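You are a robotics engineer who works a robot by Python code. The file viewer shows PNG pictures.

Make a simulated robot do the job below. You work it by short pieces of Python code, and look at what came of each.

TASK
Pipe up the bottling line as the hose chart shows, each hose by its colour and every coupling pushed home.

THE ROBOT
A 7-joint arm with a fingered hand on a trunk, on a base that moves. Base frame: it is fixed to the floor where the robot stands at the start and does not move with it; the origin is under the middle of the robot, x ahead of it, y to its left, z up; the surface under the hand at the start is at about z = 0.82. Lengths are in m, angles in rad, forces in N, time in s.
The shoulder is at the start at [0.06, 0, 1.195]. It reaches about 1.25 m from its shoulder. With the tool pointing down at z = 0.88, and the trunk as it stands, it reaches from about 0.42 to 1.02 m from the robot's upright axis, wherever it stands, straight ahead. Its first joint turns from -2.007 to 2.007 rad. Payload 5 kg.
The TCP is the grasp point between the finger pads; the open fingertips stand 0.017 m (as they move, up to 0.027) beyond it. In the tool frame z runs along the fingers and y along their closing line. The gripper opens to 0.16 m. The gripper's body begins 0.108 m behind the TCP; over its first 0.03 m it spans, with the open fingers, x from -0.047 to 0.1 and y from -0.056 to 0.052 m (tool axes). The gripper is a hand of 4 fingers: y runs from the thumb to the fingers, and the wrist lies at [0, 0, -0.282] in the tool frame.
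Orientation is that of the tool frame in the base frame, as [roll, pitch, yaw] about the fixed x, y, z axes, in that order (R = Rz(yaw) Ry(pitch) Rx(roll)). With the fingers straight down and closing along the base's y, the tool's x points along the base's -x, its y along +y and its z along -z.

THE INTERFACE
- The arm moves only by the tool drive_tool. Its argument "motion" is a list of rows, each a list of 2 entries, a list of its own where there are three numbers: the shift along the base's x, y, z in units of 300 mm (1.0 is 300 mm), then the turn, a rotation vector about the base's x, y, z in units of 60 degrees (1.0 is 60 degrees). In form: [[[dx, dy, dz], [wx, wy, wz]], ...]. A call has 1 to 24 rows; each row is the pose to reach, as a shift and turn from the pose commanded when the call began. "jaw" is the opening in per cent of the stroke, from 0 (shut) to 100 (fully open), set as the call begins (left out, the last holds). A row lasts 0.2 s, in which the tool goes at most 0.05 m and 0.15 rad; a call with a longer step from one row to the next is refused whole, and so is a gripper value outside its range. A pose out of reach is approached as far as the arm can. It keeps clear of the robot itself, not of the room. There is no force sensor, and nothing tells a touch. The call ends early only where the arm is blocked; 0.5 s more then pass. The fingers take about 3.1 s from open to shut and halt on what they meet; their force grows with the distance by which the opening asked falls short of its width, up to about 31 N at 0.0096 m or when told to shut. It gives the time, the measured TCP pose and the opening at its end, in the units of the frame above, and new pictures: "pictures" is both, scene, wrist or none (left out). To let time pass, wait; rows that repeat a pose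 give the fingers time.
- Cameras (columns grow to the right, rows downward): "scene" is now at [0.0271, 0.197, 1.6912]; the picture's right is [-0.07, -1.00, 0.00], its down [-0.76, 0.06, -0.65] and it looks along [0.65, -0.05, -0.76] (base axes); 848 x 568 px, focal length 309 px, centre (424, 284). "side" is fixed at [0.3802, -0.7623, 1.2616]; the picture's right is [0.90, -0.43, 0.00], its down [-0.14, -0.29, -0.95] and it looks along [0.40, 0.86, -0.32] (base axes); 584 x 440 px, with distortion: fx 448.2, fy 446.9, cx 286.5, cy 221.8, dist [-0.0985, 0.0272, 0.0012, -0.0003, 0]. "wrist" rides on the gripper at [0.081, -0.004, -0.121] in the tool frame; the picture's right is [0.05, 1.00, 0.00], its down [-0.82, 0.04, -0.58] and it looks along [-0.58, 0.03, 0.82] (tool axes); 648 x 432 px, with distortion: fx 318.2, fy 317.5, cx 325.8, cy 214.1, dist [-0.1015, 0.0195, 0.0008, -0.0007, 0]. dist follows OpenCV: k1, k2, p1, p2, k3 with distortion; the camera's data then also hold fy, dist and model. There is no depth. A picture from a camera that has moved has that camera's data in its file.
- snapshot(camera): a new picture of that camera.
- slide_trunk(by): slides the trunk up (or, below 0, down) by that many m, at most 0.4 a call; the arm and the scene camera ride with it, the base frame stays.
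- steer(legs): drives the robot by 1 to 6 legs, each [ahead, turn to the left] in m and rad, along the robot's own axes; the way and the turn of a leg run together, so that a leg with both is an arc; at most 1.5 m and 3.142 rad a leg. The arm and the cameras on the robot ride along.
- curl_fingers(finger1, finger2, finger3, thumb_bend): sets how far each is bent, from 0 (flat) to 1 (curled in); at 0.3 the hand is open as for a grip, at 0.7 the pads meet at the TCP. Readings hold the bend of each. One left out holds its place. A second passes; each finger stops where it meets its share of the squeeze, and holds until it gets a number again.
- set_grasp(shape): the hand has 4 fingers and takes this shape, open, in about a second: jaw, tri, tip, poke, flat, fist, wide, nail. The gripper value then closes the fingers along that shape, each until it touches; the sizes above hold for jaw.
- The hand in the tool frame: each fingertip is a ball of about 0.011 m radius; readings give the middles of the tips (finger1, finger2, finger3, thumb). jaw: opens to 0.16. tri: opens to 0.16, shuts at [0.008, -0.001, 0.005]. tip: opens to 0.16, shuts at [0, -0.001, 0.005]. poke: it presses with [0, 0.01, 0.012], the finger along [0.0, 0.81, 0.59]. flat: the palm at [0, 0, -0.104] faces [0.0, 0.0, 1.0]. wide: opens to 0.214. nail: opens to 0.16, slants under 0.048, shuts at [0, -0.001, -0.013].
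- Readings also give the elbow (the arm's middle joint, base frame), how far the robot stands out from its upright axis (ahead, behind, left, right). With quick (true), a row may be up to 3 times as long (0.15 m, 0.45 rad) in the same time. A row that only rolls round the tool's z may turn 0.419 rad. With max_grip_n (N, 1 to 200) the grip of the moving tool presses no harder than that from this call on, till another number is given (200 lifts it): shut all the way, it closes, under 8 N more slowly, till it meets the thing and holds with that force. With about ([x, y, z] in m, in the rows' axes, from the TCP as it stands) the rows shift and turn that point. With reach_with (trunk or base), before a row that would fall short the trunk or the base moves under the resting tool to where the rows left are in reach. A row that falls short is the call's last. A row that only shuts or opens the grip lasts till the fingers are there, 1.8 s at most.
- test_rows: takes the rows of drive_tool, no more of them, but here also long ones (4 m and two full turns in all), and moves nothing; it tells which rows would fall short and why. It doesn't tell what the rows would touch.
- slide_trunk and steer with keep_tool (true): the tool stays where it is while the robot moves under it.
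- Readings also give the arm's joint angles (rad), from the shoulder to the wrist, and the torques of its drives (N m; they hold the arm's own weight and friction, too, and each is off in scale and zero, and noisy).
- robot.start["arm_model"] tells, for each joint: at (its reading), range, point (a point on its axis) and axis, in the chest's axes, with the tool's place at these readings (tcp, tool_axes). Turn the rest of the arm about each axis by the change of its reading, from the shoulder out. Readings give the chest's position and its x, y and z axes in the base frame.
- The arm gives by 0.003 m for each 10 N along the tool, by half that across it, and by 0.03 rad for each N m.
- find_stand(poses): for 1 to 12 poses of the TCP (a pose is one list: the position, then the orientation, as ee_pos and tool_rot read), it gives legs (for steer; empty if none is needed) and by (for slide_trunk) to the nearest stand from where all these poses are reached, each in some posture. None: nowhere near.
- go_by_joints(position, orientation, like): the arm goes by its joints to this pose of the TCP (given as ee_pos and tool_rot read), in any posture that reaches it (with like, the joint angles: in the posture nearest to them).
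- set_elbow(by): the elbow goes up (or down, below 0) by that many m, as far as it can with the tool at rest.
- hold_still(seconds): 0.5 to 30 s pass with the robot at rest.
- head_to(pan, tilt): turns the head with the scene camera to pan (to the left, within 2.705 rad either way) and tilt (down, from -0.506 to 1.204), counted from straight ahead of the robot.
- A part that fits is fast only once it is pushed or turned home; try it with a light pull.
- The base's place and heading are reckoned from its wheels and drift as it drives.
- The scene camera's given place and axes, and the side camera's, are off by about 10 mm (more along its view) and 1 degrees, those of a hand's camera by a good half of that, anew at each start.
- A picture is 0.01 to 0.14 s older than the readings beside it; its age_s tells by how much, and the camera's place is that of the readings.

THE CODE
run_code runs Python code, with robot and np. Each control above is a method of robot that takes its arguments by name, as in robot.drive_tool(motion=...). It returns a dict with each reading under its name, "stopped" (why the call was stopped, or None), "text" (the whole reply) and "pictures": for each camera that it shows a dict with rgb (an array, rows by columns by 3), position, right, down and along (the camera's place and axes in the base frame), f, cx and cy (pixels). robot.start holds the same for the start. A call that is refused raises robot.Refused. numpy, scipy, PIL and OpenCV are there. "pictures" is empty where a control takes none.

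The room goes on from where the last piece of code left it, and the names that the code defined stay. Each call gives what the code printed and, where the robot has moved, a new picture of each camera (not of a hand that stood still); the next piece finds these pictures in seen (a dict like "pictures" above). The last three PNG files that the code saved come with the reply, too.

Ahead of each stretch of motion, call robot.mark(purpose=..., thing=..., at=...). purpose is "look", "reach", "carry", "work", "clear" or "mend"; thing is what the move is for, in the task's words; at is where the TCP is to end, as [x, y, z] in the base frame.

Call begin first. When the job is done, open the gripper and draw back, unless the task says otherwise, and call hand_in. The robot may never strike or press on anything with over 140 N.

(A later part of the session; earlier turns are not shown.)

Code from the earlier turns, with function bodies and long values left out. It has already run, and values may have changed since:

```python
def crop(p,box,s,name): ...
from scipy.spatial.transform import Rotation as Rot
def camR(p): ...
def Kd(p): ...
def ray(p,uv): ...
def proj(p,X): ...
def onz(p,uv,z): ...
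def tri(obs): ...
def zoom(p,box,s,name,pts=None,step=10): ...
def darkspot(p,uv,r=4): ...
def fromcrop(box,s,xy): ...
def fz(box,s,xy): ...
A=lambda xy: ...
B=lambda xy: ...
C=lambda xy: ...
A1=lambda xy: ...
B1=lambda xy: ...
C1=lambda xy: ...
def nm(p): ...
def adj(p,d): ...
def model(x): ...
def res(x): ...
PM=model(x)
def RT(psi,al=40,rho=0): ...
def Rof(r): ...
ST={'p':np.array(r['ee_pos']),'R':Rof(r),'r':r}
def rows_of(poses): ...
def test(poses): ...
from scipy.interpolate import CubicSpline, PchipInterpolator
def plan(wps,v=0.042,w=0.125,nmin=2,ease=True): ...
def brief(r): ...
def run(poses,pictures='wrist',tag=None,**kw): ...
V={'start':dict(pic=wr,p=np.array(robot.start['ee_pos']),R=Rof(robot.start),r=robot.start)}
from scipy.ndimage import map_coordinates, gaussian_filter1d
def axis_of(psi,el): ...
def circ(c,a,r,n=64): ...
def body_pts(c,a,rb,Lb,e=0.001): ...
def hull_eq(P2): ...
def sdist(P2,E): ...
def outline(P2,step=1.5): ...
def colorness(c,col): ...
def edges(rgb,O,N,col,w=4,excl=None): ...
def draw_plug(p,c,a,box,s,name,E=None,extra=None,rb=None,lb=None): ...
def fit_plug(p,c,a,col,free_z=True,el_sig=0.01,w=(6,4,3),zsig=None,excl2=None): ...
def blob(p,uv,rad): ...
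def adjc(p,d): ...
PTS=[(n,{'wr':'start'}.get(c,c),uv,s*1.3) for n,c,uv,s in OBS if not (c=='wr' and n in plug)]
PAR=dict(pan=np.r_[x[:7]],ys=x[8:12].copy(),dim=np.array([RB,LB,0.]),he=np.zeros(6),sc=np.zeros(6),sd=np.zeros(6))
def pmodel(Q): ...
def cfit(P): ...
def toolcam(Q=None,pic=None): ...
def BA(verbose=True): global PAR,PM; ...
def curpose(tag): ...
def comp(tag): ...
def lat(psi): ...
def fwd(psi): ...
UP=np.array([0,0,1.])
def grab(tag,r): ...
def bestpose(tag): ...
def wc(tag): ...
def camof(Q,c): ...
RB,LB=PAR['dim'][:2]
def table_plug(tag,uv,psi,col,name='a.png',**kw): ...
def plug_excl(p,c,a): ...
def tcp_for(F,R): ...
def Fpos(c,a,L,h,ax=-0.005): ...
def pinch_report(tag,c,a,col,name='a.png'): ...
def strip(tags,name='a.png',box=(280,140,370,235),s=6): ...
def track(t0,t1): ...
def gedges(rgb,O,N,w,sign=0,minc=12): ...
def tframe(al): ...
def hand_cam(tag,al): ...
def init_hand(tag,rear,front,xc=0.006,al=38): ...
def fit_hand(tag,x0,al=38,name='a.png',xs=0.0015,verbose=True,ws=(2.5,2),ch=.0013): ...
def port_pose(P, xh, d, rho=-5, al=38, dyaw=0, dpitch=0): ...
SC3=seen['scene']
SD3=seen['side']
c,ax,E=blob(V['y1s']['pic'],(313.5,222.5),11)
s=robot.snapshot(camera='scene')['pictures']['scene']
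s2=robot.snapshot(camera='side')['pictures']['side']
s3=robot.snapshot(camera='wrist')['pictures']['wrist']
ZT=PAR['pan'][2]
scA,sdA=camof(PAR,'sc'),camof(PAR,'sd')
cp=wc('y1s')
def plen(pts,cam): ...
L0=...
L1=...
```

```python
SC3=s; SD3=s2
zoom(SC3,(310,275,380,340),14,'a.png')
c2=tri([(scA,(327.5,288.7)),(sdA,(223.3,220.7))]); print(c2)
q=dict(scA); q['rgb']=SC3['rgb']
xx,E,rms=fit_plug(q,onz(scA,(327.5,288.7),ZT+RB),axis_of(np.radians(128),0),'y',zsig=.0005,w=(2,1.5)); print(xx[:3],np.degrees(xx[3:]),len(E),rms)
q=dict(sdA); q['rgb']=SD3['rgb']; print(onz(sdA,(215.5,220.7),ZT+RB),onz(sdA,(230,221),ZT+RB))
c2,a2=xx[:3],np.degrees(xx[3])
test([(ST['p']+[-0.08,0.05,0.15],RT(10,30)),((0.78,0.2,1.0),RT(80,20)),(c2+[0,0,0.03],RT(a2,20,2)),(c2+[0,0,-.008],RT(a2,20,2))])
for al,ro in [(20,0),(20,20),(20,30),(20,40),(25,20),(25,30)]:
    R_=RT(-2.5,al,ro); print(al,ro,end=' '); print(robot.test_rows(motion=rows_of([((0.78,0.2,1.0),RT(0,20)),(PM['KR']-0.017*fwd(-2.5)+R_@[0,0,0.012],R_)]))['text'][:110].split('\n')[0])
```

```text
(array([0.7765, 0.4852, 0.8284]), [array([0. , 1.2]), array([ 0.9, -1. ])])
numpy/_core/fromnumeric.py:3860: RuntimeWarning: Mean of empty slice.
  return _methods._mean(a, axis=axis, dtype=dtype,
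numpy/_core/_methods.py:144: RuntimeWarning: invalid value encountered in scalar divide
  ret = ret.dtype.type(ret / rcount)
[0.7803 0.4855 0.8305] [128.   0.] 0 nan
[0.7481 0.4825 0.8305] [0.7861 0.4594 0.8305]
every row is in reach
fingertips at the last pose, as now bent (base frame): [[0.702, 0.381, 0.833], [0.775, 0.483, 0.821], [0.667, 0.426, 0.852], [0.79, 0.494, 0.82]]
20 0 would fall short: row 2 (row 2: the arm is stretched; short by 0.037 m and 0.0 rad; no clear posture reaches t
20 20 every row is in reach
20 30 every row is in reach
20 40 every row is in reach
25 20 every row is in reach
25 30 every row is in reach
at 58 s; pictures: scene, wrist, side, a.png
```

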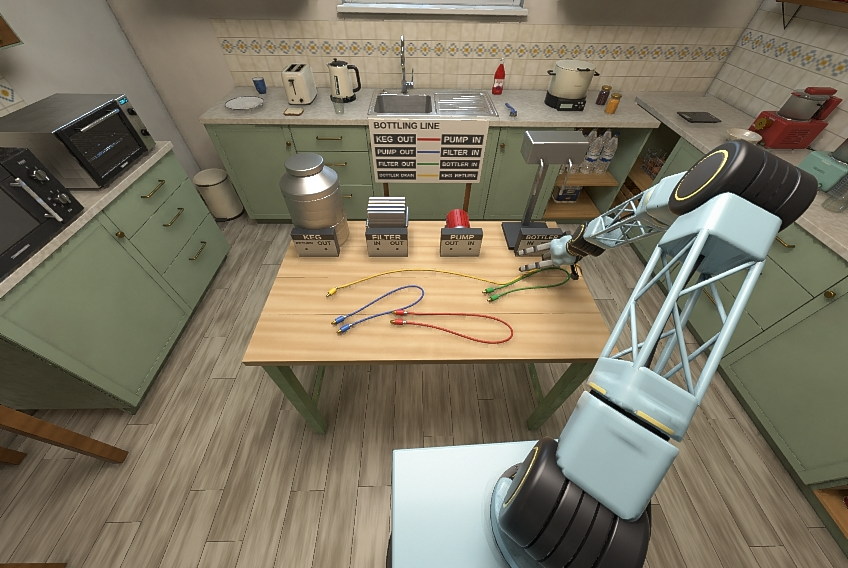

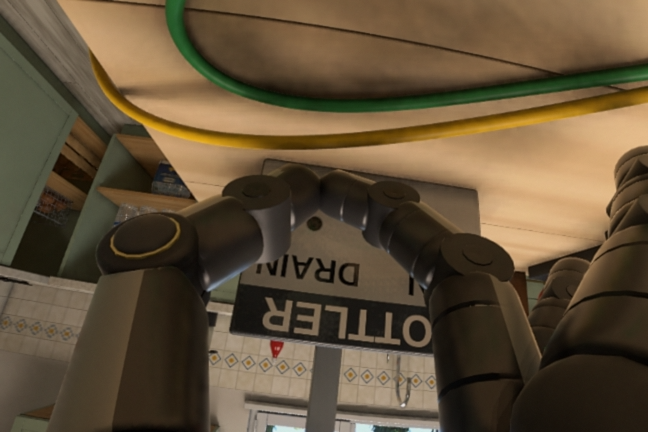

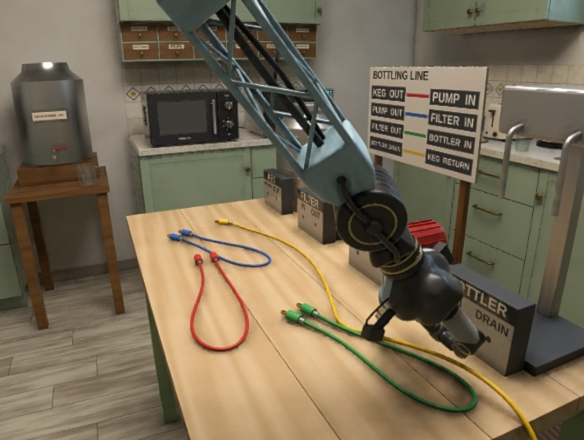

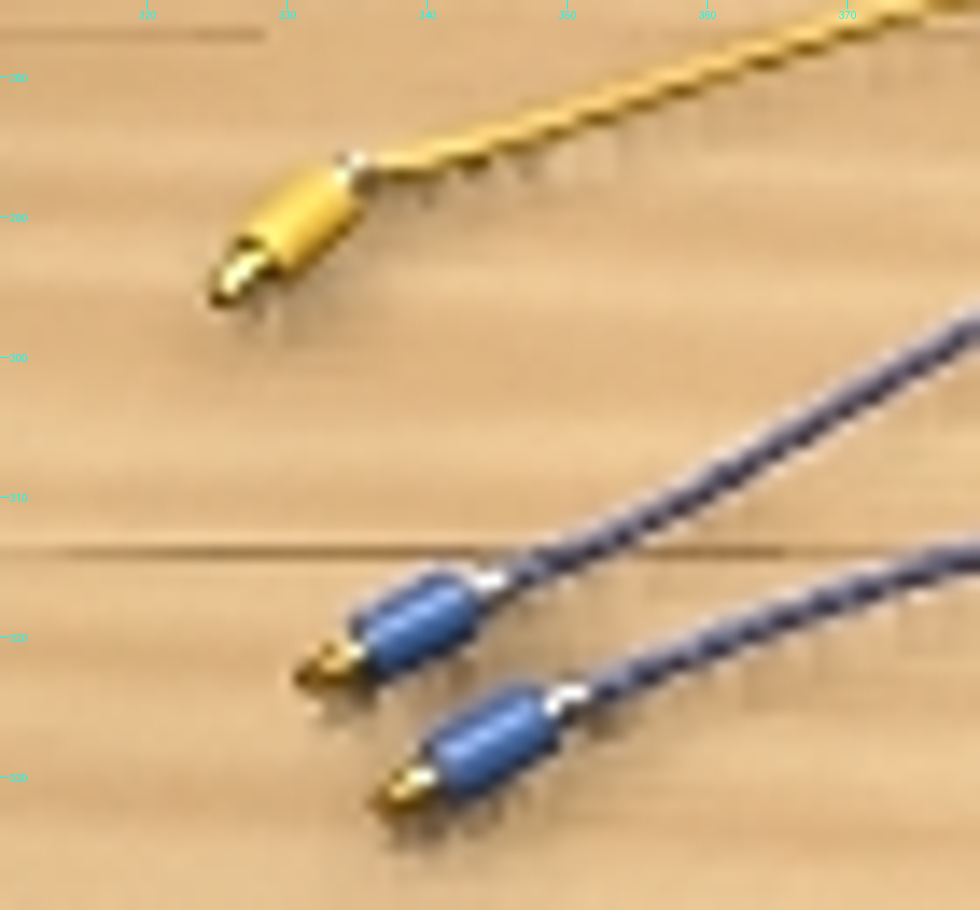

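```python
def centerline(rgb,pts,col,w=10):
    pts=np.array(pts,float); s=np.r_[0,np.cumsum(np.linalg.norm(np.diff(pts,axis=0),axis=1))]
    cs=CubicSpline(s,pts); u=np.arange(0,s[-1],2.); O=cs(u); T=cs(u,1); T/=np.linalg.norm(T,axis=1)[:,None]; N=np.stack([T[:,1],-T[:,0]],1)
    cn=colorness(rgb,col); t=np.arange(-w,w+.1,.5); out=[]
    for o,n in zip(O,N):
        X=o+np.outer(t,n); v=map_coordinates(cn,[X[:,1],X[:,0]],order=1); ww=np.clip(v-(v.max()+np.percentile(v,15))/2,0,None); out.append(o+n*(ww@t)/(ww.sum()+1e-9))
    return np.array(out)
cw=wc('y1s'); Cw=centerline(seen['wrist']['rgb'],[(96,62),(115,97),(150,123),(200,138),(280,142),(360,138),(450,127),(550,112),(640,97)],'y',12)
Cs=centerline(seen['side']['rgb'],[(400,343),(430,351),(460,363),(490,382),(515,406),(531,436)],'y',7)
for q in Cs[::6]:
    o,v=ray(sdA,q); X=o+np.outer(np.arange(0.55,0.95,.0003),v); U=proj(cw,X)
    d=np.linalg.norm(U[:,None]-Cw[None],axis=2).min(1); d[((X-cw['position'])@cw['along'])<0.03]=99; i=d.argmin(); print(np.round(q),X[i],round(d[i],1),round(X[i][2]-ZT,4))
print(onz(scA,(331,292),ZT+RB))
```

```text
[400. 342.] [ 0.8425 -0.2578  0.8186] 0.2 -0.0028
[412. 345.] [ 0.7541 -0.3782  0.9134] 0.1 0.0921
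[423. 349.] [ 0.8507 -0.3046  0.8304] 0.0 0.009
[434. 353.] [ 0.8094 -0.3679  0.8758] 0.0 0.0545
[446. 358.] [ 0.8346 -0.367   0.8588] 0.1 0.0375
[456. 363.] [ 0.8428 -0.3811  0.8561] 0.1 0.0347
[467. 368.] [ 0.851  -0.3944  0.8521] 0.1 0.0308
[477. 375.] [ 0.8536 -0.4112  0.8515] 0.2 0.0302
[487. 382.] [ 0.8559 -0.4272  0.8497] 0.2 0.0283
[496. 389.] [ 0.8577 -0.4425  0.8468] 0.3 0.0255
[505. 397.] [ 0.8603 -0.4562  0.842 ] 0.3 0.0207
[513. 406.] [ 0.8621 -0.4693  0.8364] 0.4 0.0151
[520. 415.] [ 0.8633 -0.4814  0.8293] 0.3 0.008
[527. 425.] [ 0.8651 -0.4924  0.8204] 0.2 -0.0009
[0.7638 0.4707 0.8305]
at 58 s; pictures: none, as the robot has not moved
```

```python
def hand_spheres(shape):
    S=[]
    def seg(a,b,ra,rb,n=5):
        for t in np.linspace(0,1,n): S.append(np.r_[np.array(a)*(1-t)+np.array(b)*t,ra*(1-t)+rb*t])
    for sx in(.03,-.03): seg((sx,.035,-.104),(sx,.126,-.016),.013,.0107,10)
    if shape=='nail': F=[(0,.035,-.104),(0,.067,-.056),(0,.049,-.019),(0,.024,-.0107)]; T=[(0,-.035,-.104),(0,-.068,-.055),(0,-.052,-.014),(0,-.027,-.0138)]
    else: F=[(0,.035,-.104),(0,.057,-.05),(0,.0435,-.0114),(0,.024,.006)]; T=[(0,-.035,-.104),(0,-.059,-.054),(0,-.038,-.018),(0,-.027,.004)]
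    for i in range(3): seg(F[i],F[i+1],[.013,.013,.012][i],[.013,.012,.0107][i]); seg(T[i],T[i+1],[.016,.018,.015][i],[.018,.015,.0135][i])
    for x_ in(-.032,0,.032):
        for y_ in(-.041,-.02,0,.02,.037):
            for z_ in(-.123,-.16): S.append([x_,y_,z_,.015])
    S+=[[.088,-.004,-.125,.02],[0,0,-.22,.04],[0,0,-.282,.06]]
    return np.array(S)
def boxes():
    x0,th,zt,hz,hb,w,hs=PAR['pan']; B={}
    for m,y in zip('KFPB',PAR['ys']): B[m]=((x0,y-w,zt),(x0+.04,y+w,zt+hb))
    yk,yf,yp,yb=PAR['ys']
    B['keg']=((x0+.04,yk-.11,zt),(x0+.26,yk+.11,zt+.33)); B['stack']=((x0+.04,yf-.08,zt),(x0+.17,yf+.08,zt+.19))
    B['motor']=((x0+.04,yp-.06,zt),(x0+.2,yp+.06,zt+.125)); B['bbase']=((x0+.04,yb-.095,zt),(x0+.22,yb+.095,zt+.02))
    B['noz']=((x0+.07,yb-.065,1.055),(x0+.12,yb+.065,1.24)); B['bhead']=((x0+.105,yb-.1,1.15),(x0+.2,yb+.1,1.24))
    B['sign']=((1.145,-.07,1.02),(1.17,.42,1.28)); B['table']=((.474,-.444,zt-.04),(1.175,.725,zt))
    return B
def clear(poses,shape='tip',skip=(),show=True):
    S=hand_spheres(shape); Rz=Rot.from_euler('z',PAR['pan'][1]).as_matrix(); out={}
    for i,(p,R) in enumerate(poses):
        X=(S[:,:3]@R.T+p)@Rz
        for k,(lo,hi) in boxes().items():
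            if k in skip: continue
            q=np.maximum(np.array(lo)-X,X-np.array(hi)); d=np.linalg.norm(np.maximum(q,0),axis=1)+np.minimum(q.max(1),0)-S[:,3]; j=d.argmin()
            if k not in out or d[j]<out[k][0]: out[k]=(d[j],i,j)
    if show: print('clear:',{k:(round(v[0]*1e3),v[1],tuple(np.round(S[v[2],:3],3).tolist())) for k,v in out.items() if v[0]<0.03})
    return min(v[0] for v in out.values())
Rh=RT(-97,0,0); ph=np.array([0.860,-0.458,0.905])
poses=plan([((0.815,-0.385,0.95),RT(-18,26,-3)),((0.825,-0.45,0.975),RT(-62,10,0)),(ph,Rh)],v=0.035,w=0.135); print(len(poses))
clear(poses); clear([(np.array([0.860,-0.458,0.846]),Rh)])
t=robot.test_rows(motion=rows_of(poses))['text']; print(t[:200])
if t.startswith('every') and clear(poses,show=False)>0.008:
    robot.mark(purpose="mend",thing="yellow hose",at=list(map(float,ph)))
    r=run(poses,jaw=20,tag='h1')
```

```text
16
clear: {'B': (11, 13, (0.03, 0.116, -0.026))}
clear: {'B': (14, 0, (0.03, 0.055, -0.084)), 'bbase': (15, 0, (0.03, 0.126, -0.016)), 'table': (7, 0, (0.0, -0.027, 0.004))}
every row is in reach
fingertips at the last pose, as now bent (base frame): [[0.988, -0.444, 0.922], [0.865, -0.459, 0.903], [0.981, -0.504, 0.921], [0.847, -0.457, 0.903]]
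t 62.0 stopped None pos [0.8584, -0.4591, 0.9045] err mm [-1.6 -1.1 -0.5] rot err deg [-0.1   0.16  0.08] grip 0.0329
  q [0.375, 1.234, -0.408, 0.778, 0.412, 1.189, -0.559] tau [-4.0, -51.61, -5.26, -12.99, 0.2, -0.4, -0.28] 
  tips [[0.0305, 0.1252, -0.0149], [0.0, 0.0259, 0.0055], [-0.0303, 0.1252, -0.0153], [0.0002, -0.0284, 0.0039]] chest [-0.0001, -0.0003, 1.1943] elbow [0.507, -0.1944, 1.3227]
at 62 s; pictures: scene, wrist, side
```

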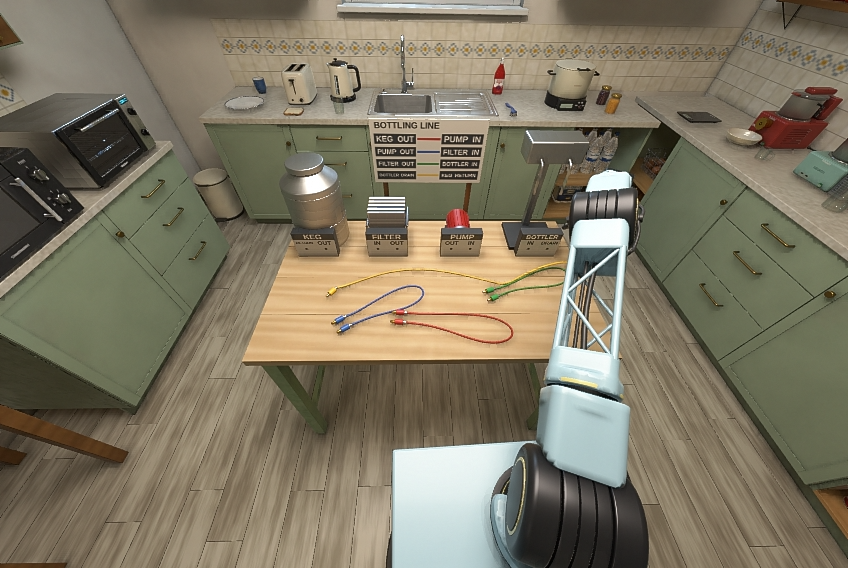

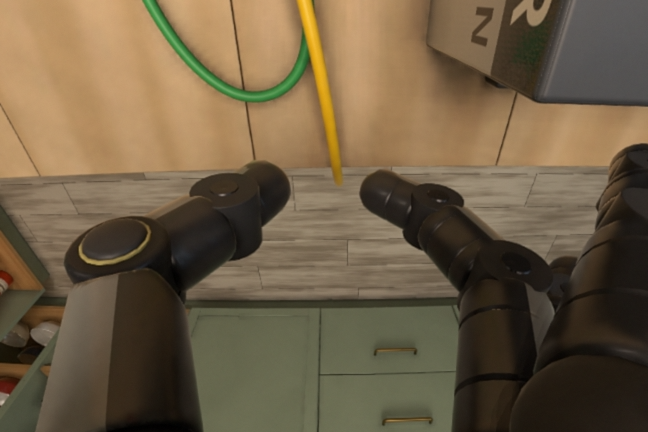

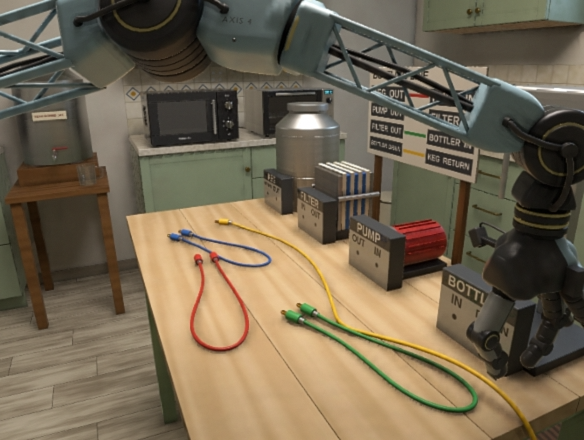

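```python
cw=wc('h1'); Cw=centerline(seen['wrist']['rgb'],[(305,3),(318,60),(329,120),(336,165),(339,182)],'y',10)
Cs=centerline(seen['side']['rgb'],[(430,350),(460,363),(490,382),(515,406),(531,436)],'y',7)
ARC=[]
for q in Cs[::4]:
    o,v=ray(sdA,q); X=o+np.outer(np.arange(0.6,0.85,.0003),v); U=proj(cw,X)
    d=np.linalg.norm(U[:,None]-Cw[None],axis=2).min(1); i=d.argmin(); print(np.round(q),X[i],round(d[i],1),round(X[i][2]-ZT,4)); ARC.append(X[i])
ARC=np.array(ARC); print(onz(cw,(336,167),ZT))
```

```text
[429. 352.] [ 0.8203 -0.3477  0.8626] 135.2 0.0413
[437. 354.] [ 0.8279 -0.3557  0.86  ] 101.6 0.0387
[444. 357.] [ 0.8355 -0.3637  0.8573] 70.5 0.0359
[451. 361.] [ 0.8427 -0.3717  0.8539] 41.9 0.0326
[459. 364.] [ 0.8498 -0.3797  0.8506] 15.5 0.0292
[466. 368.] [ 0.8549 -0.3891  0.8483] 0.5 0.027
[473. 372.] [ 0.8566 -0.4007  0.8483] 0.5 0.027
[479. 376.] [ 0.8581 -0.412   0.8478] 0.1 0.0264
[486. 381.] [ 0.8592 -0.4229  0.8468] 0.7 0.0254
[492. 385.] [ 0.8608 -0.4334  0.8453] 0.1 0.024
[498. 391.] [ 0.8619 -0.4434  0.843 ] 0.5 0.0217
[504. 396.] [ 0.8623 -0.4535  0.8411] 0.6 0.0197
[510. 402.] [ 0.8634 -0.4626  0.8377] 0.3 0.0164
[515. 408.] [ 0.8639 -0.4713  0.8339] 0.1 0.0125
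[519. 414.] [ 0.8645 -0.4794  0.8291] 0.0 0.0077
[524. 421.] [ 0.865  -0.4872  0.8238] 0.7 0.0025
[528. 427.] [ 0.8654 -0.4947  0.8181] 0.3 -0.0032
[532. 435.] [ 0.8659 -0.5018  0.8112] 0.5 -0.0101
[ 0.8646 -0.4872  0.8213]
at 62 s; pictures: none, as the robot has not moved
```

```python
Rh=RT(-96,0,0); pg=np.array([0.8632,-0.454,0.8452])
poses=[(pg+h*UP,Rh) for h in (.04,.02,.006,0)]; clear(poses)
robot.mark(purpose="mend",thing="yellow hose",at=list(map(float,pg)))
r=run(poses,tag='h2')
r=run([(pg,Rh)],jaw=1,tag='h3'); print(r['bend'])
strip(['h2','h3'],box=(260,120,390,250),s=5)
```

```text
clear: {'B': (8, 2, (0.03, 0.055, -0.084)), 'bbase': (11, 3, (0.03, 0.126, -0.016)), 'table': (6, 3, (0.0, -0.027, 0.004))}
t 63.2 stopped None pos [0.8625, -0.4558, 0.8453] err mm [-0.7 -1.8  0.1] rot err deg [-0.04  0.21  0.05] grip 0.0329
  q [0.382, 1.311, -0.387, 0.745, 0.41, 1.141, -0.56] tau [-5.14, -51.91, -3.85, -13.37, 0.26, -0.28, -0.28] 
  tips [[0.0305, 0.1252, -0.0149], [0.0, 0.0259, 0.0055], [-0.0303, 0.1252, -0.0153], [0.0002, -0.0284, 0.0039]] chest [0.0, -0.0003, 1.1943] elbow [0.5106, -0.2009, 1.2839]
t 65.1 stopped None pos [0.8627, -0.4557, 0.8458] err mm [-0.5 -1.7  0.6] rot err deg [-0.1   0.1   0.05] grip 0.0001
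  q [0.382, 1.309, -0.387, 0.747, 0.41, 1.14, -0.562] tau [-3.72, -50.8, -3.75, -11.98, 0.03, -0.24, -0.31] 
  tips [[0.0305, 0.1252, -0.0149], [-0.0005, 0.0133, 0.007], [-0.0303, 0.1252, -0.0153], [0.0003, -0.0147, 0.0045]] chest [0.0, -0.0002, 1.1943] elbow [0.5066, -0.1991, 1.2838]
[0.01, 0.68, 0.01, 0.7]
at 65 s; pictures: scene, wrist, side, a.png
```

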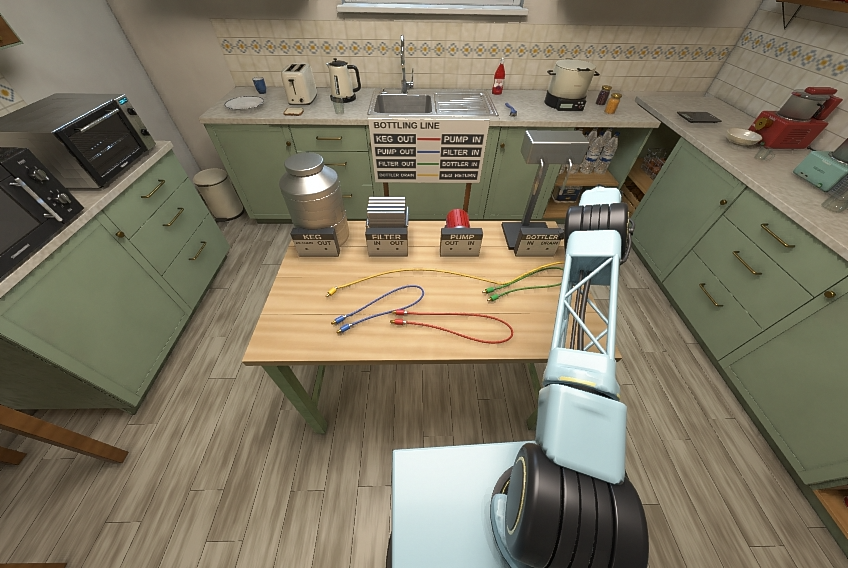

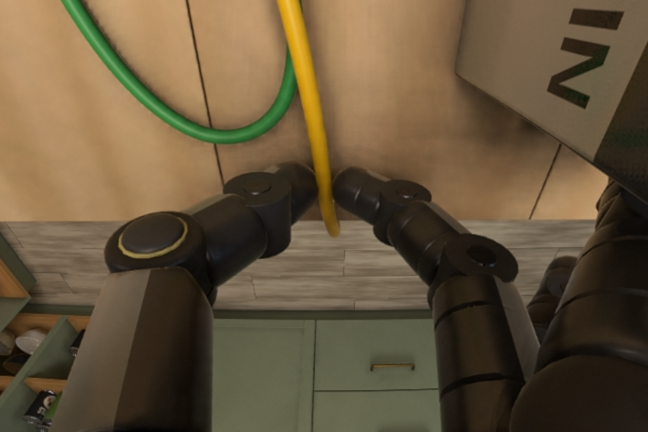

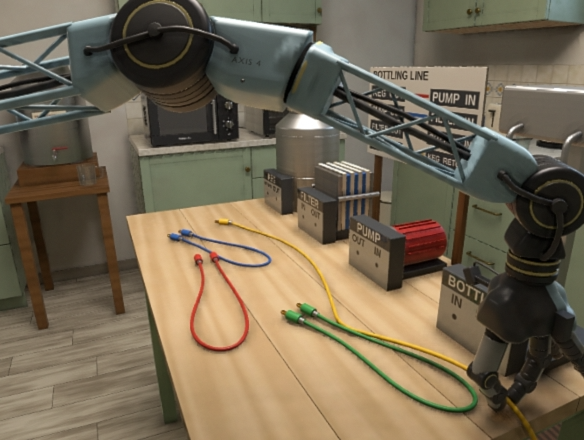

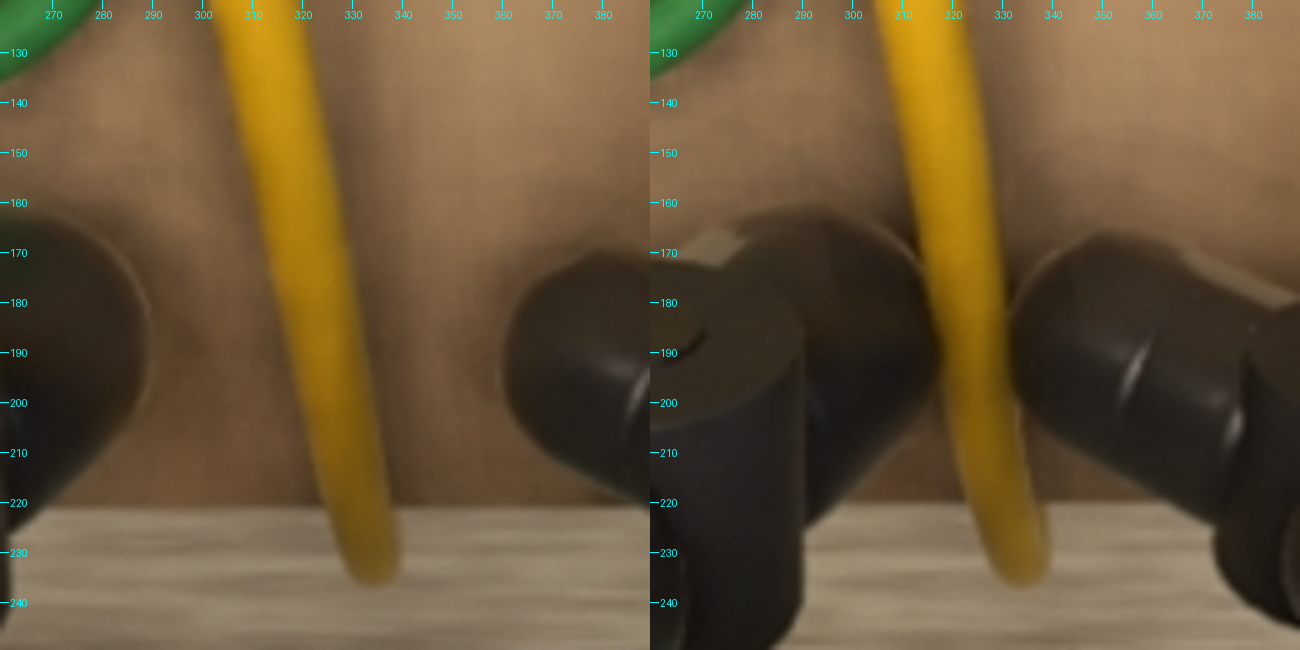

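```python
poses=[(pg+.002*UP,Rh),(pg+.008*UP,Rh)]
ST0=dict(ST); ST['p']=poses[-1][0]
poses+=plan([((0.825,-0.465,0.89),RT(-100,0,0)),((0.77,-0.44,0.93),RT(-105,0,0)),((0.76,-0.32,0.92),RT(-108,0,0)),((0.765,-0.215,0.865),RT(-108,0,0))],v=0.028)
ST['p']=ST0['p']; print(len(poses)); clear(poses)
robot.mark(purpose="mend",thing="yellow hose",at=[0.765,-0.215,0.865])
if clear(poses,skip=('table',),show=False)>0.005: r=run(poses,jaw=0,tag='h4'); print(r['bend'])
```

```text
17
clear: {'B': (8, 0, (0.03, 0.055, -0.084)), 'bbase': (13, 0, (0.03, 0.126, -0.016)), 'table': (8, 0, (0.0, -0.027, 0.004))}
t 69.0 stopped None pos [0.7661, -0.2164, 0.8645] err mm [ 1.1 -1.4 -0.5] rot err deg [-0.32  0.14 -0.04] grip 0.0002
  q [0.012, 0.935, -0.421, 1.574, 0.499, 0.744, -0.34] tau [-4.66, -41.18, -5.92, -9.72, 0.27, -0.16, -0.36] 
  tips [[0.0294, 0.0956, 0.0055], [0.0, 0.0119, 0.0072], [-0.03, 0.0939, 0.0044], [0.0005, -0.0144, 0.0051]] chest [0.0, 0.0, 1.195] elbow [0.485, -0.0242, 1.4597]
[0.27, 0.69, 0.27, 0.7]
at 69 s; pictures: scene, wrist, side
```

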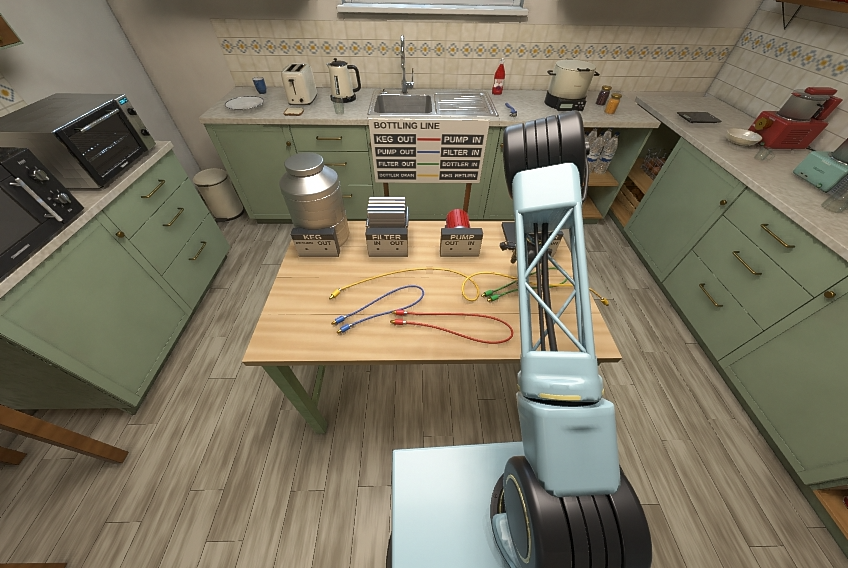

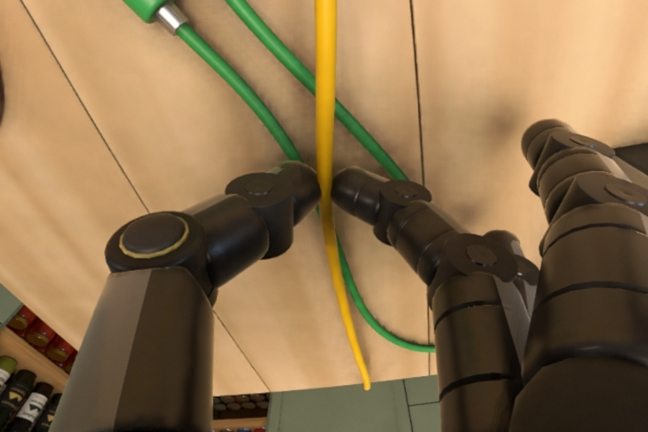

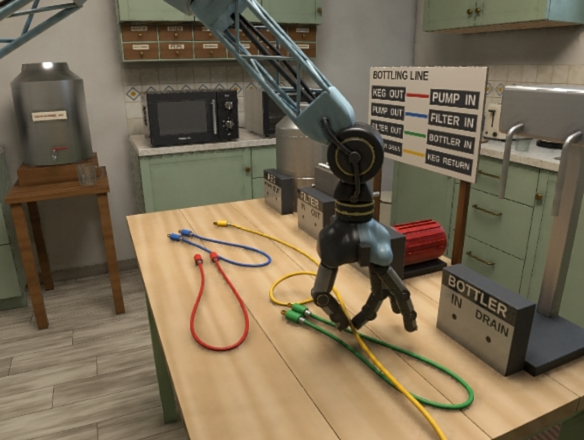

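```python
zoom(seen['scene'],(445,255,625,320),8,'a.png'); zoom(seen['side'],(250,240,480,440),5,'b.png')
print(onz(scA,(606,301),0.76),onz(scA,(606,301),0.79), onz(wc('h4'),(366,384),ZT+.003))
```

```text
[ 0.7252 -0.5719  0.76  ] [ 0.7027 -0.5471  0.79  ] [ 0.741  -0.4761  0.8243]
at 69 s; pictures: a.png, b.png
```

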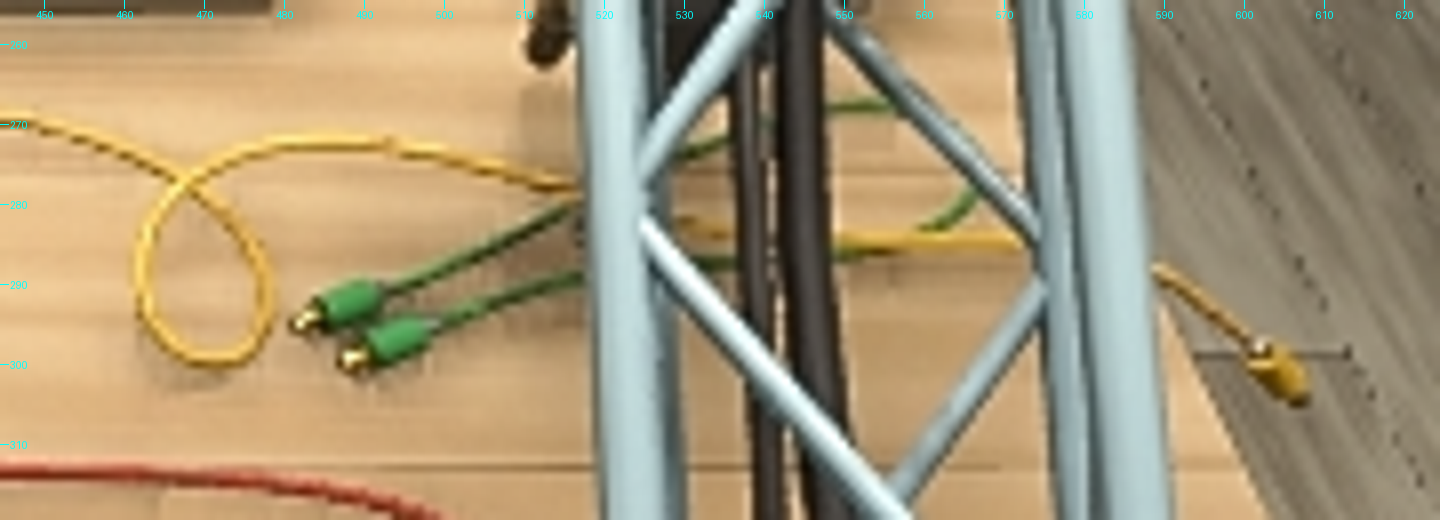

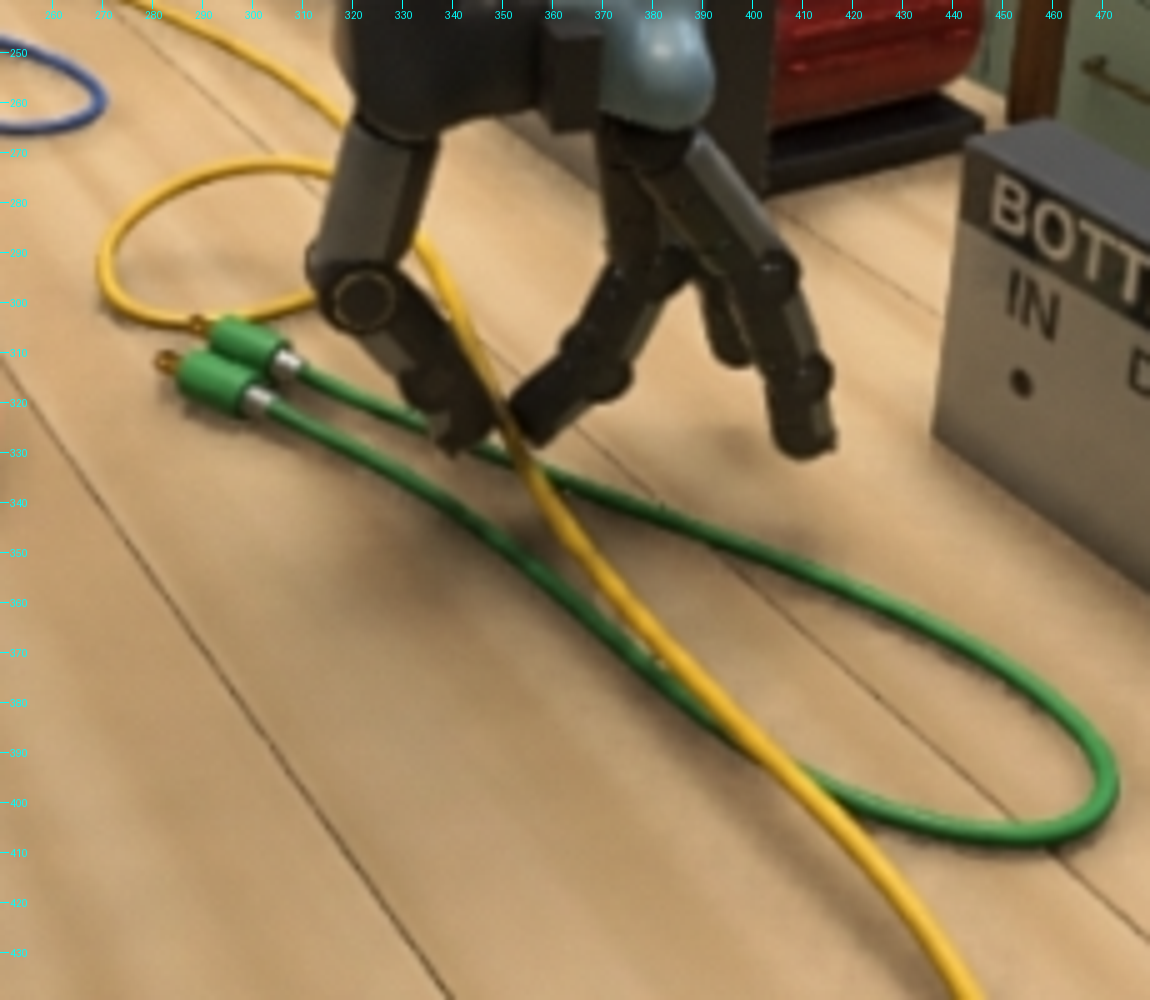

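```python
robot.mark(purpose="mend",thing="yellow hose",at=[0.765,-0.215,0.85])
r=run([(ST['p']-0.014*UP,ST['R'])],pictures=None)
p0=ST['p'].copy(); R0=ST['R']
robot.mark(purpose="mend",thing="yellow hose coupling",at=[0.735,-0.585,0.85])
poses=[(p0,R0),(p0+.004*UP,R0)]; ST['p']=poses[-1][0]
poses+=plan([((0.76,-0.25,0.90),RT(-105,0,0)),((0.74,-0.50,0.90),RT(-100,-5,0)),((0.73,-0.585,0.85),RT(-97,-8,0))],v=0.04); ST['p']=p0
print(len(poses)); clear(poses); test(poses)
r=run(poses,jaw=24,tag='h5'); print(r['bend'])
```

```text
t 69.8 stopped None pos [0.7639, -0.2148, 0.8516] err mm [-1.1  0.2  0.6] rot err deg [-0.26  0.12 -0.04] grip 0.0002
  q [0.021, 0.953, -0.41, 1.571, 0.504, 0.726, -0.346] tau [-3.96, -42.69, -6.45, -10.28, 0.08, -0.27, -0.3] 
  tips [[0.0294, 0.0956, 0.0055], [0.0, 0.0119, 0.0072], [-0.03, 0.0939, 0.0044], [0.0005, -0.0144, 0.0051]] chest [0.0, -0.0002, 1.195] elbow [0.4874, -0.0247, 1.4479]
14
clear: {'B': (27, 3, (0.03, 0.126, -0.016)), 'table': (12, 0, (0.0, -0.027, 0.004))}
every row is in reach
fingertips at the last pose, as now bent (base frame): [[0.828, -0.567, 0.849], [0.742, -0.586, 0.843], [0.819, -0.626, 0.841], [0.716, -0.583, 0.845]]
t 73.8 stopped None pos [0.7291, -0.5877, 0.8497] err mm [-0.9 -2.7 -0.3] rot err deg [-0.15  0.05 -0.26] grip 0.0396
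  q [0.634, 1.267, -0.321, 0.826, 0.452, 1.189, -0.815] tau [-3.63, -51.24, -3.28, -13.76, 0.47, 0.04, -0.2] 
  tips [[0.0299, 0.1252, -0.0148], [0.0003, 0.03, 0.0063], [-0.0301, 0.1242, -0.0152], [-0.0002, -0.0319, 0.0038]] chest [0.0002, -0.0001, 1.1955] elbow [0.4452, -0.302, 1.3051]
[0.01, 0.6, 0.02, 0.6]
at 74 s; pictures: scene, wrist, side
```

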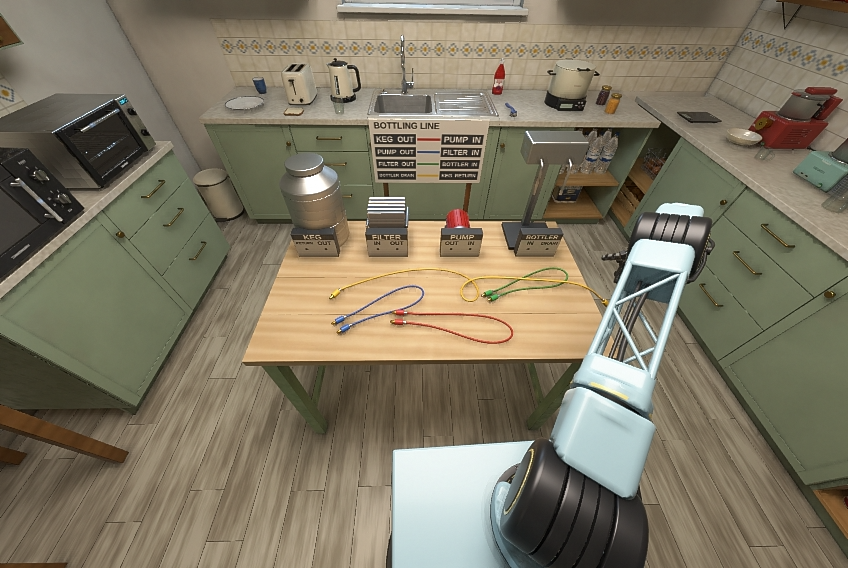

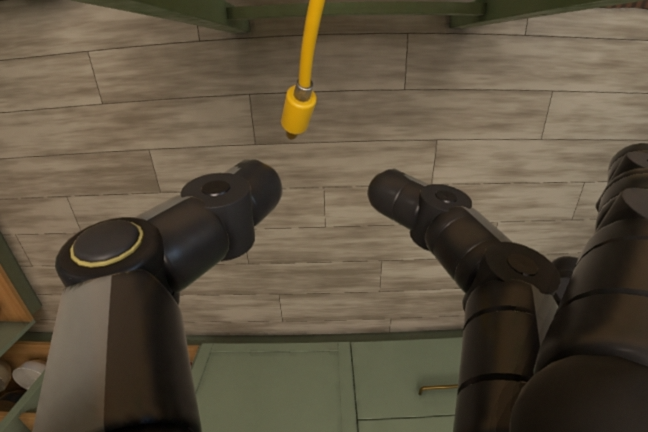

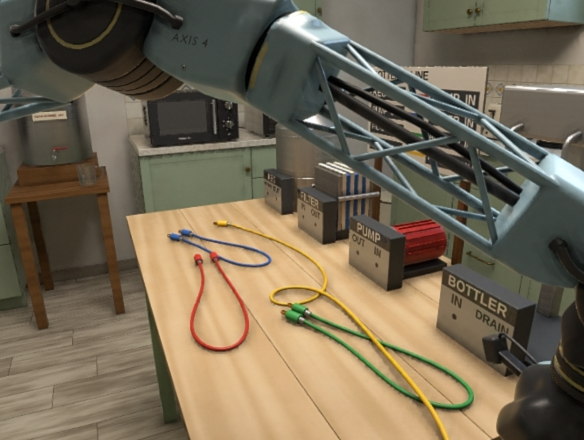

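```python
cp=wc('h5'); X,e=tri([(cp,(298,111)),(scA,(605,301.3))]); print(X,e)
xx,E,rms=fit_plug(cp,X,axis_of(np.radians(-100),np.radians(-50)),'y',el_sig=.3,w=(5,3,2)); print(xx[:3],np.degrees(xx[3:]),len(E),rms)
draw_plug(cp,xx[:3],axis_of(*xx[3:]),(255,65,345,150),9,'a.png',E)
zoom(seen['scene'],(580,280,625,320),14,'b.png',pts=proj(scA,np.array([xx[:3]+s_*axis_of(*xx[3:]) for s_ in(-.024,-.014,0,.014,.03)])))
```

```text
[ 0.7152 -0.5603  0.7705] [array([ 1.5, -2.5]), array([0.5, 0.2])]
[ 0.7138 -0.5609  0.771 ] [-112.9322  -39.2452] 63 0.09239913029074388
at 74 s; pictures: a.png, b.png
```

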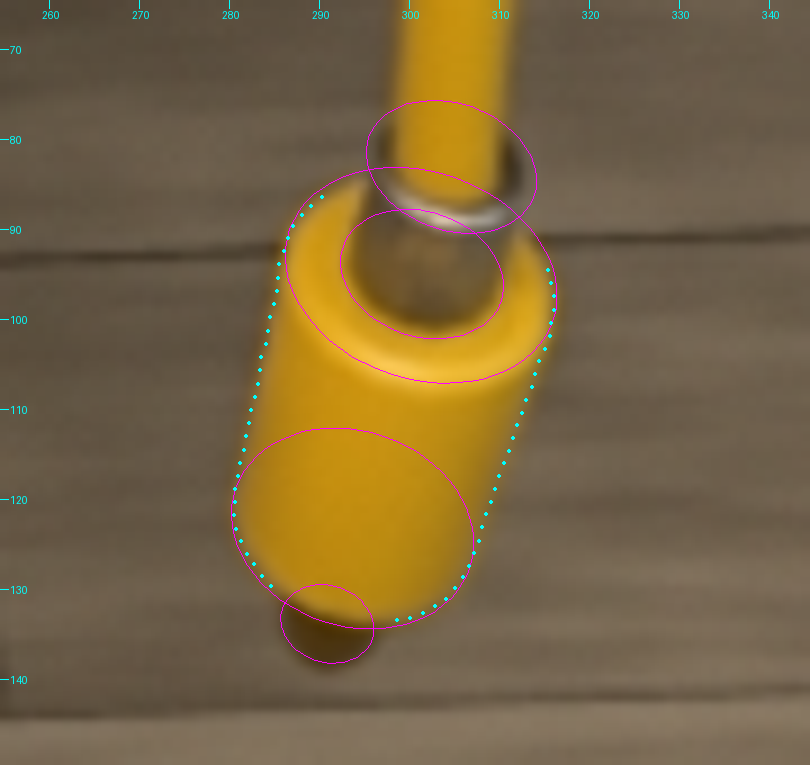

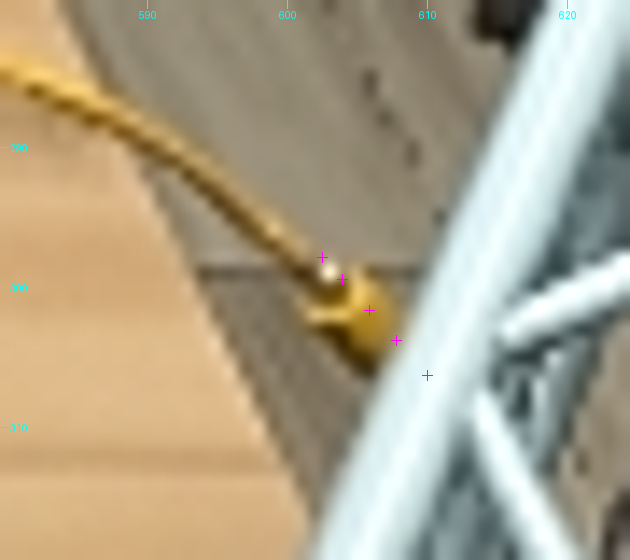

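```python
AL=42
M=Rot.from_euler('z',xx[3]).as_matrix()@Rot.from_euler('y',-xx[4]).as_matrix()@Rot.from_euler('z',2,degrees=True).as_matrix()
Rg=M@RT(0,AL,0); pg=xx[:3]-M@np.array([0.0088,-0.001,-0.0032])
poses=plan([(pg-Rg[:,2]*0.03,Rg),(pg,Rg)],v=0.025,w=0.08); clear(poses); test(poses)
robot.mark(purpose="mend",thing="yellow hose coupling",at=list(map(float,pg)))
r=run(poses,jaw=20,tag='h6')
XH=fit_hand('h6',np.array([0.0088,-0.001,-0.0032,-0.035,0]),al=AL,xs=.004,ws=(5,3,2))
print(np.array(r['fingertips'])@RT(0,AL,0).T*1e3)
```

```text
clear: {}
every row is in reach
fingertips at the last pose, as now bent (base frame): [[0.843, -0.574, 0.795], [0.744, -0.568, 0.774], [0.82, -0.629, 0.798], [0.686, -0.546, 0.775]]
t 75.8 stopped None pos [0.7159, -0.5581, 0.7787] err mm [-0.4 -1.4 -0.4] rot err deg [-0.35  0.29 -0.21] grip 0.0313
  q [0.475, 1.241, -0.429, 1.114, 0.489, 0.846, -0.572] tau [-4.51, -49.59, -6.79, -10.97, 0.03, -0.31, -0.36] 
  tips [[0.0307, 0.1198, -0.0103], [0.0009, 0.0263, 0.0062], [-0.0305, 0.1226, -0.0125], [0.0003, -0.0278, 0.0042]] chest [0.0004, -0.0001, 1.1959] elbow [0.483, -0.237, 1.3197]
h6 c mm [14.2 -1.3 -6. ] yaw,pitch [-0.6  2.8] tip [42.  -1.6 -4.6] 80 24 0 rms 0.89 bias [0.4 0. ]
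[[-29.7066 119.8    -12.8879]
 [  3.4798  26.3     -5.2097]
 [ 14.3018 122.6     29.6978]
 [  2.5874 -27.8     -3.3219]]
at 76 s; pictures: scene, wrist, side, a.png
```

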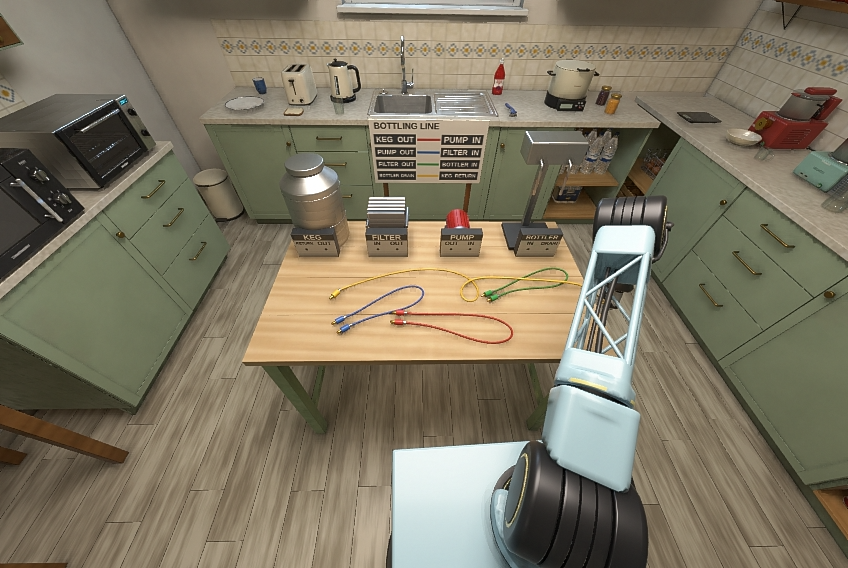

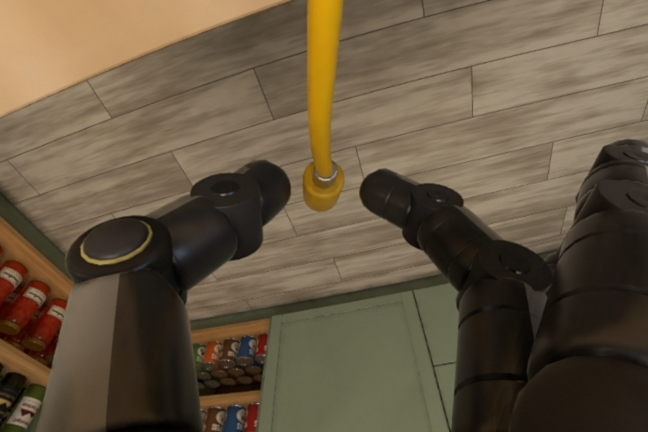

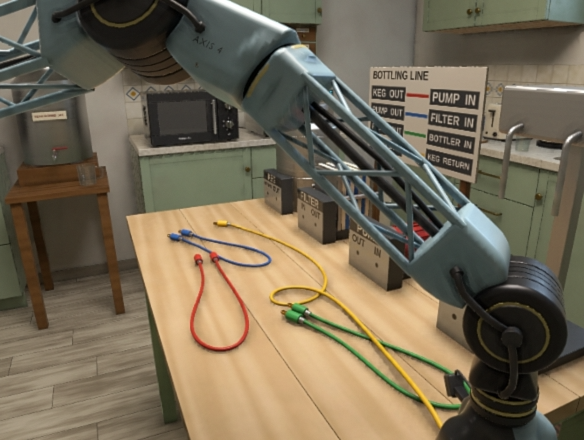

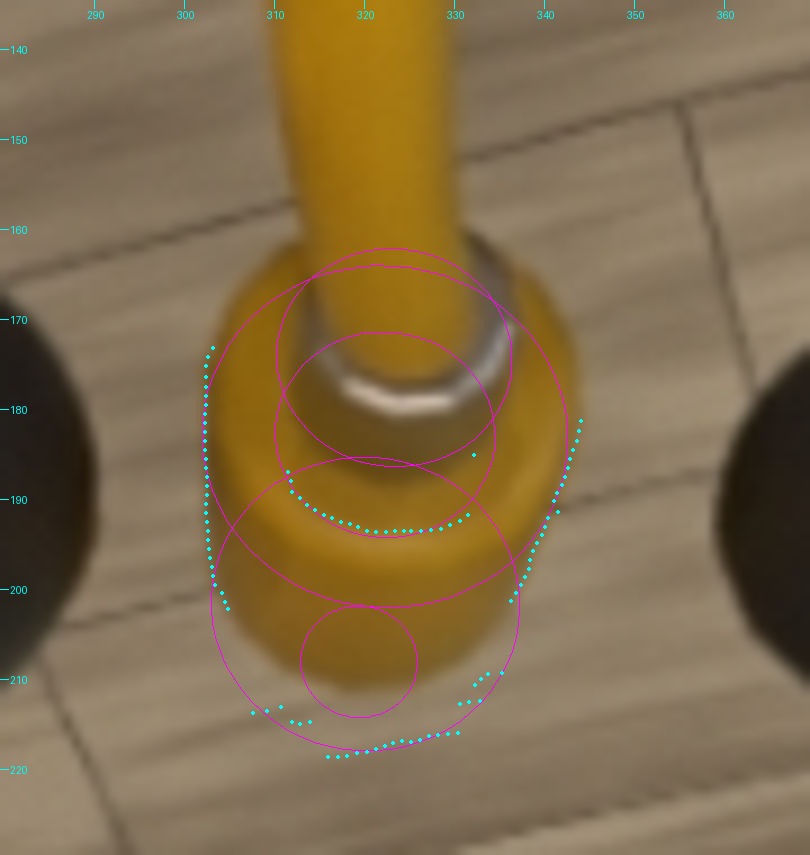

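```python
x0=init_hand('h6',(323,178.5),(320,211.3),xc=0.008,al=AL); print(x0)
XH=fit_hand('h6',x0,al=AL,xs=.004)
cp=wc('h6'); pc,Rc=bestpose('h6'); Ml=Rc@RT(0,AL,0).T; print(pc+Ml@XH[:3], xx[:3])
```

```text
[ 0.008  -0.0014 -0.0069 -0.0263 -0.032 ]
h6 c mm [ 9.  -1.2 -7.5] yaw,pitch [-1.7 -0.1] tip [36.9 -2.  -7.6] 116 33 34 rms 0.15 bias [ 0.  -0.8]
[ 0.7141 -0.5597  0.7677] [ 0.7138 -0.5609  0.771 ]
at 76 s; pictures: a.png
```

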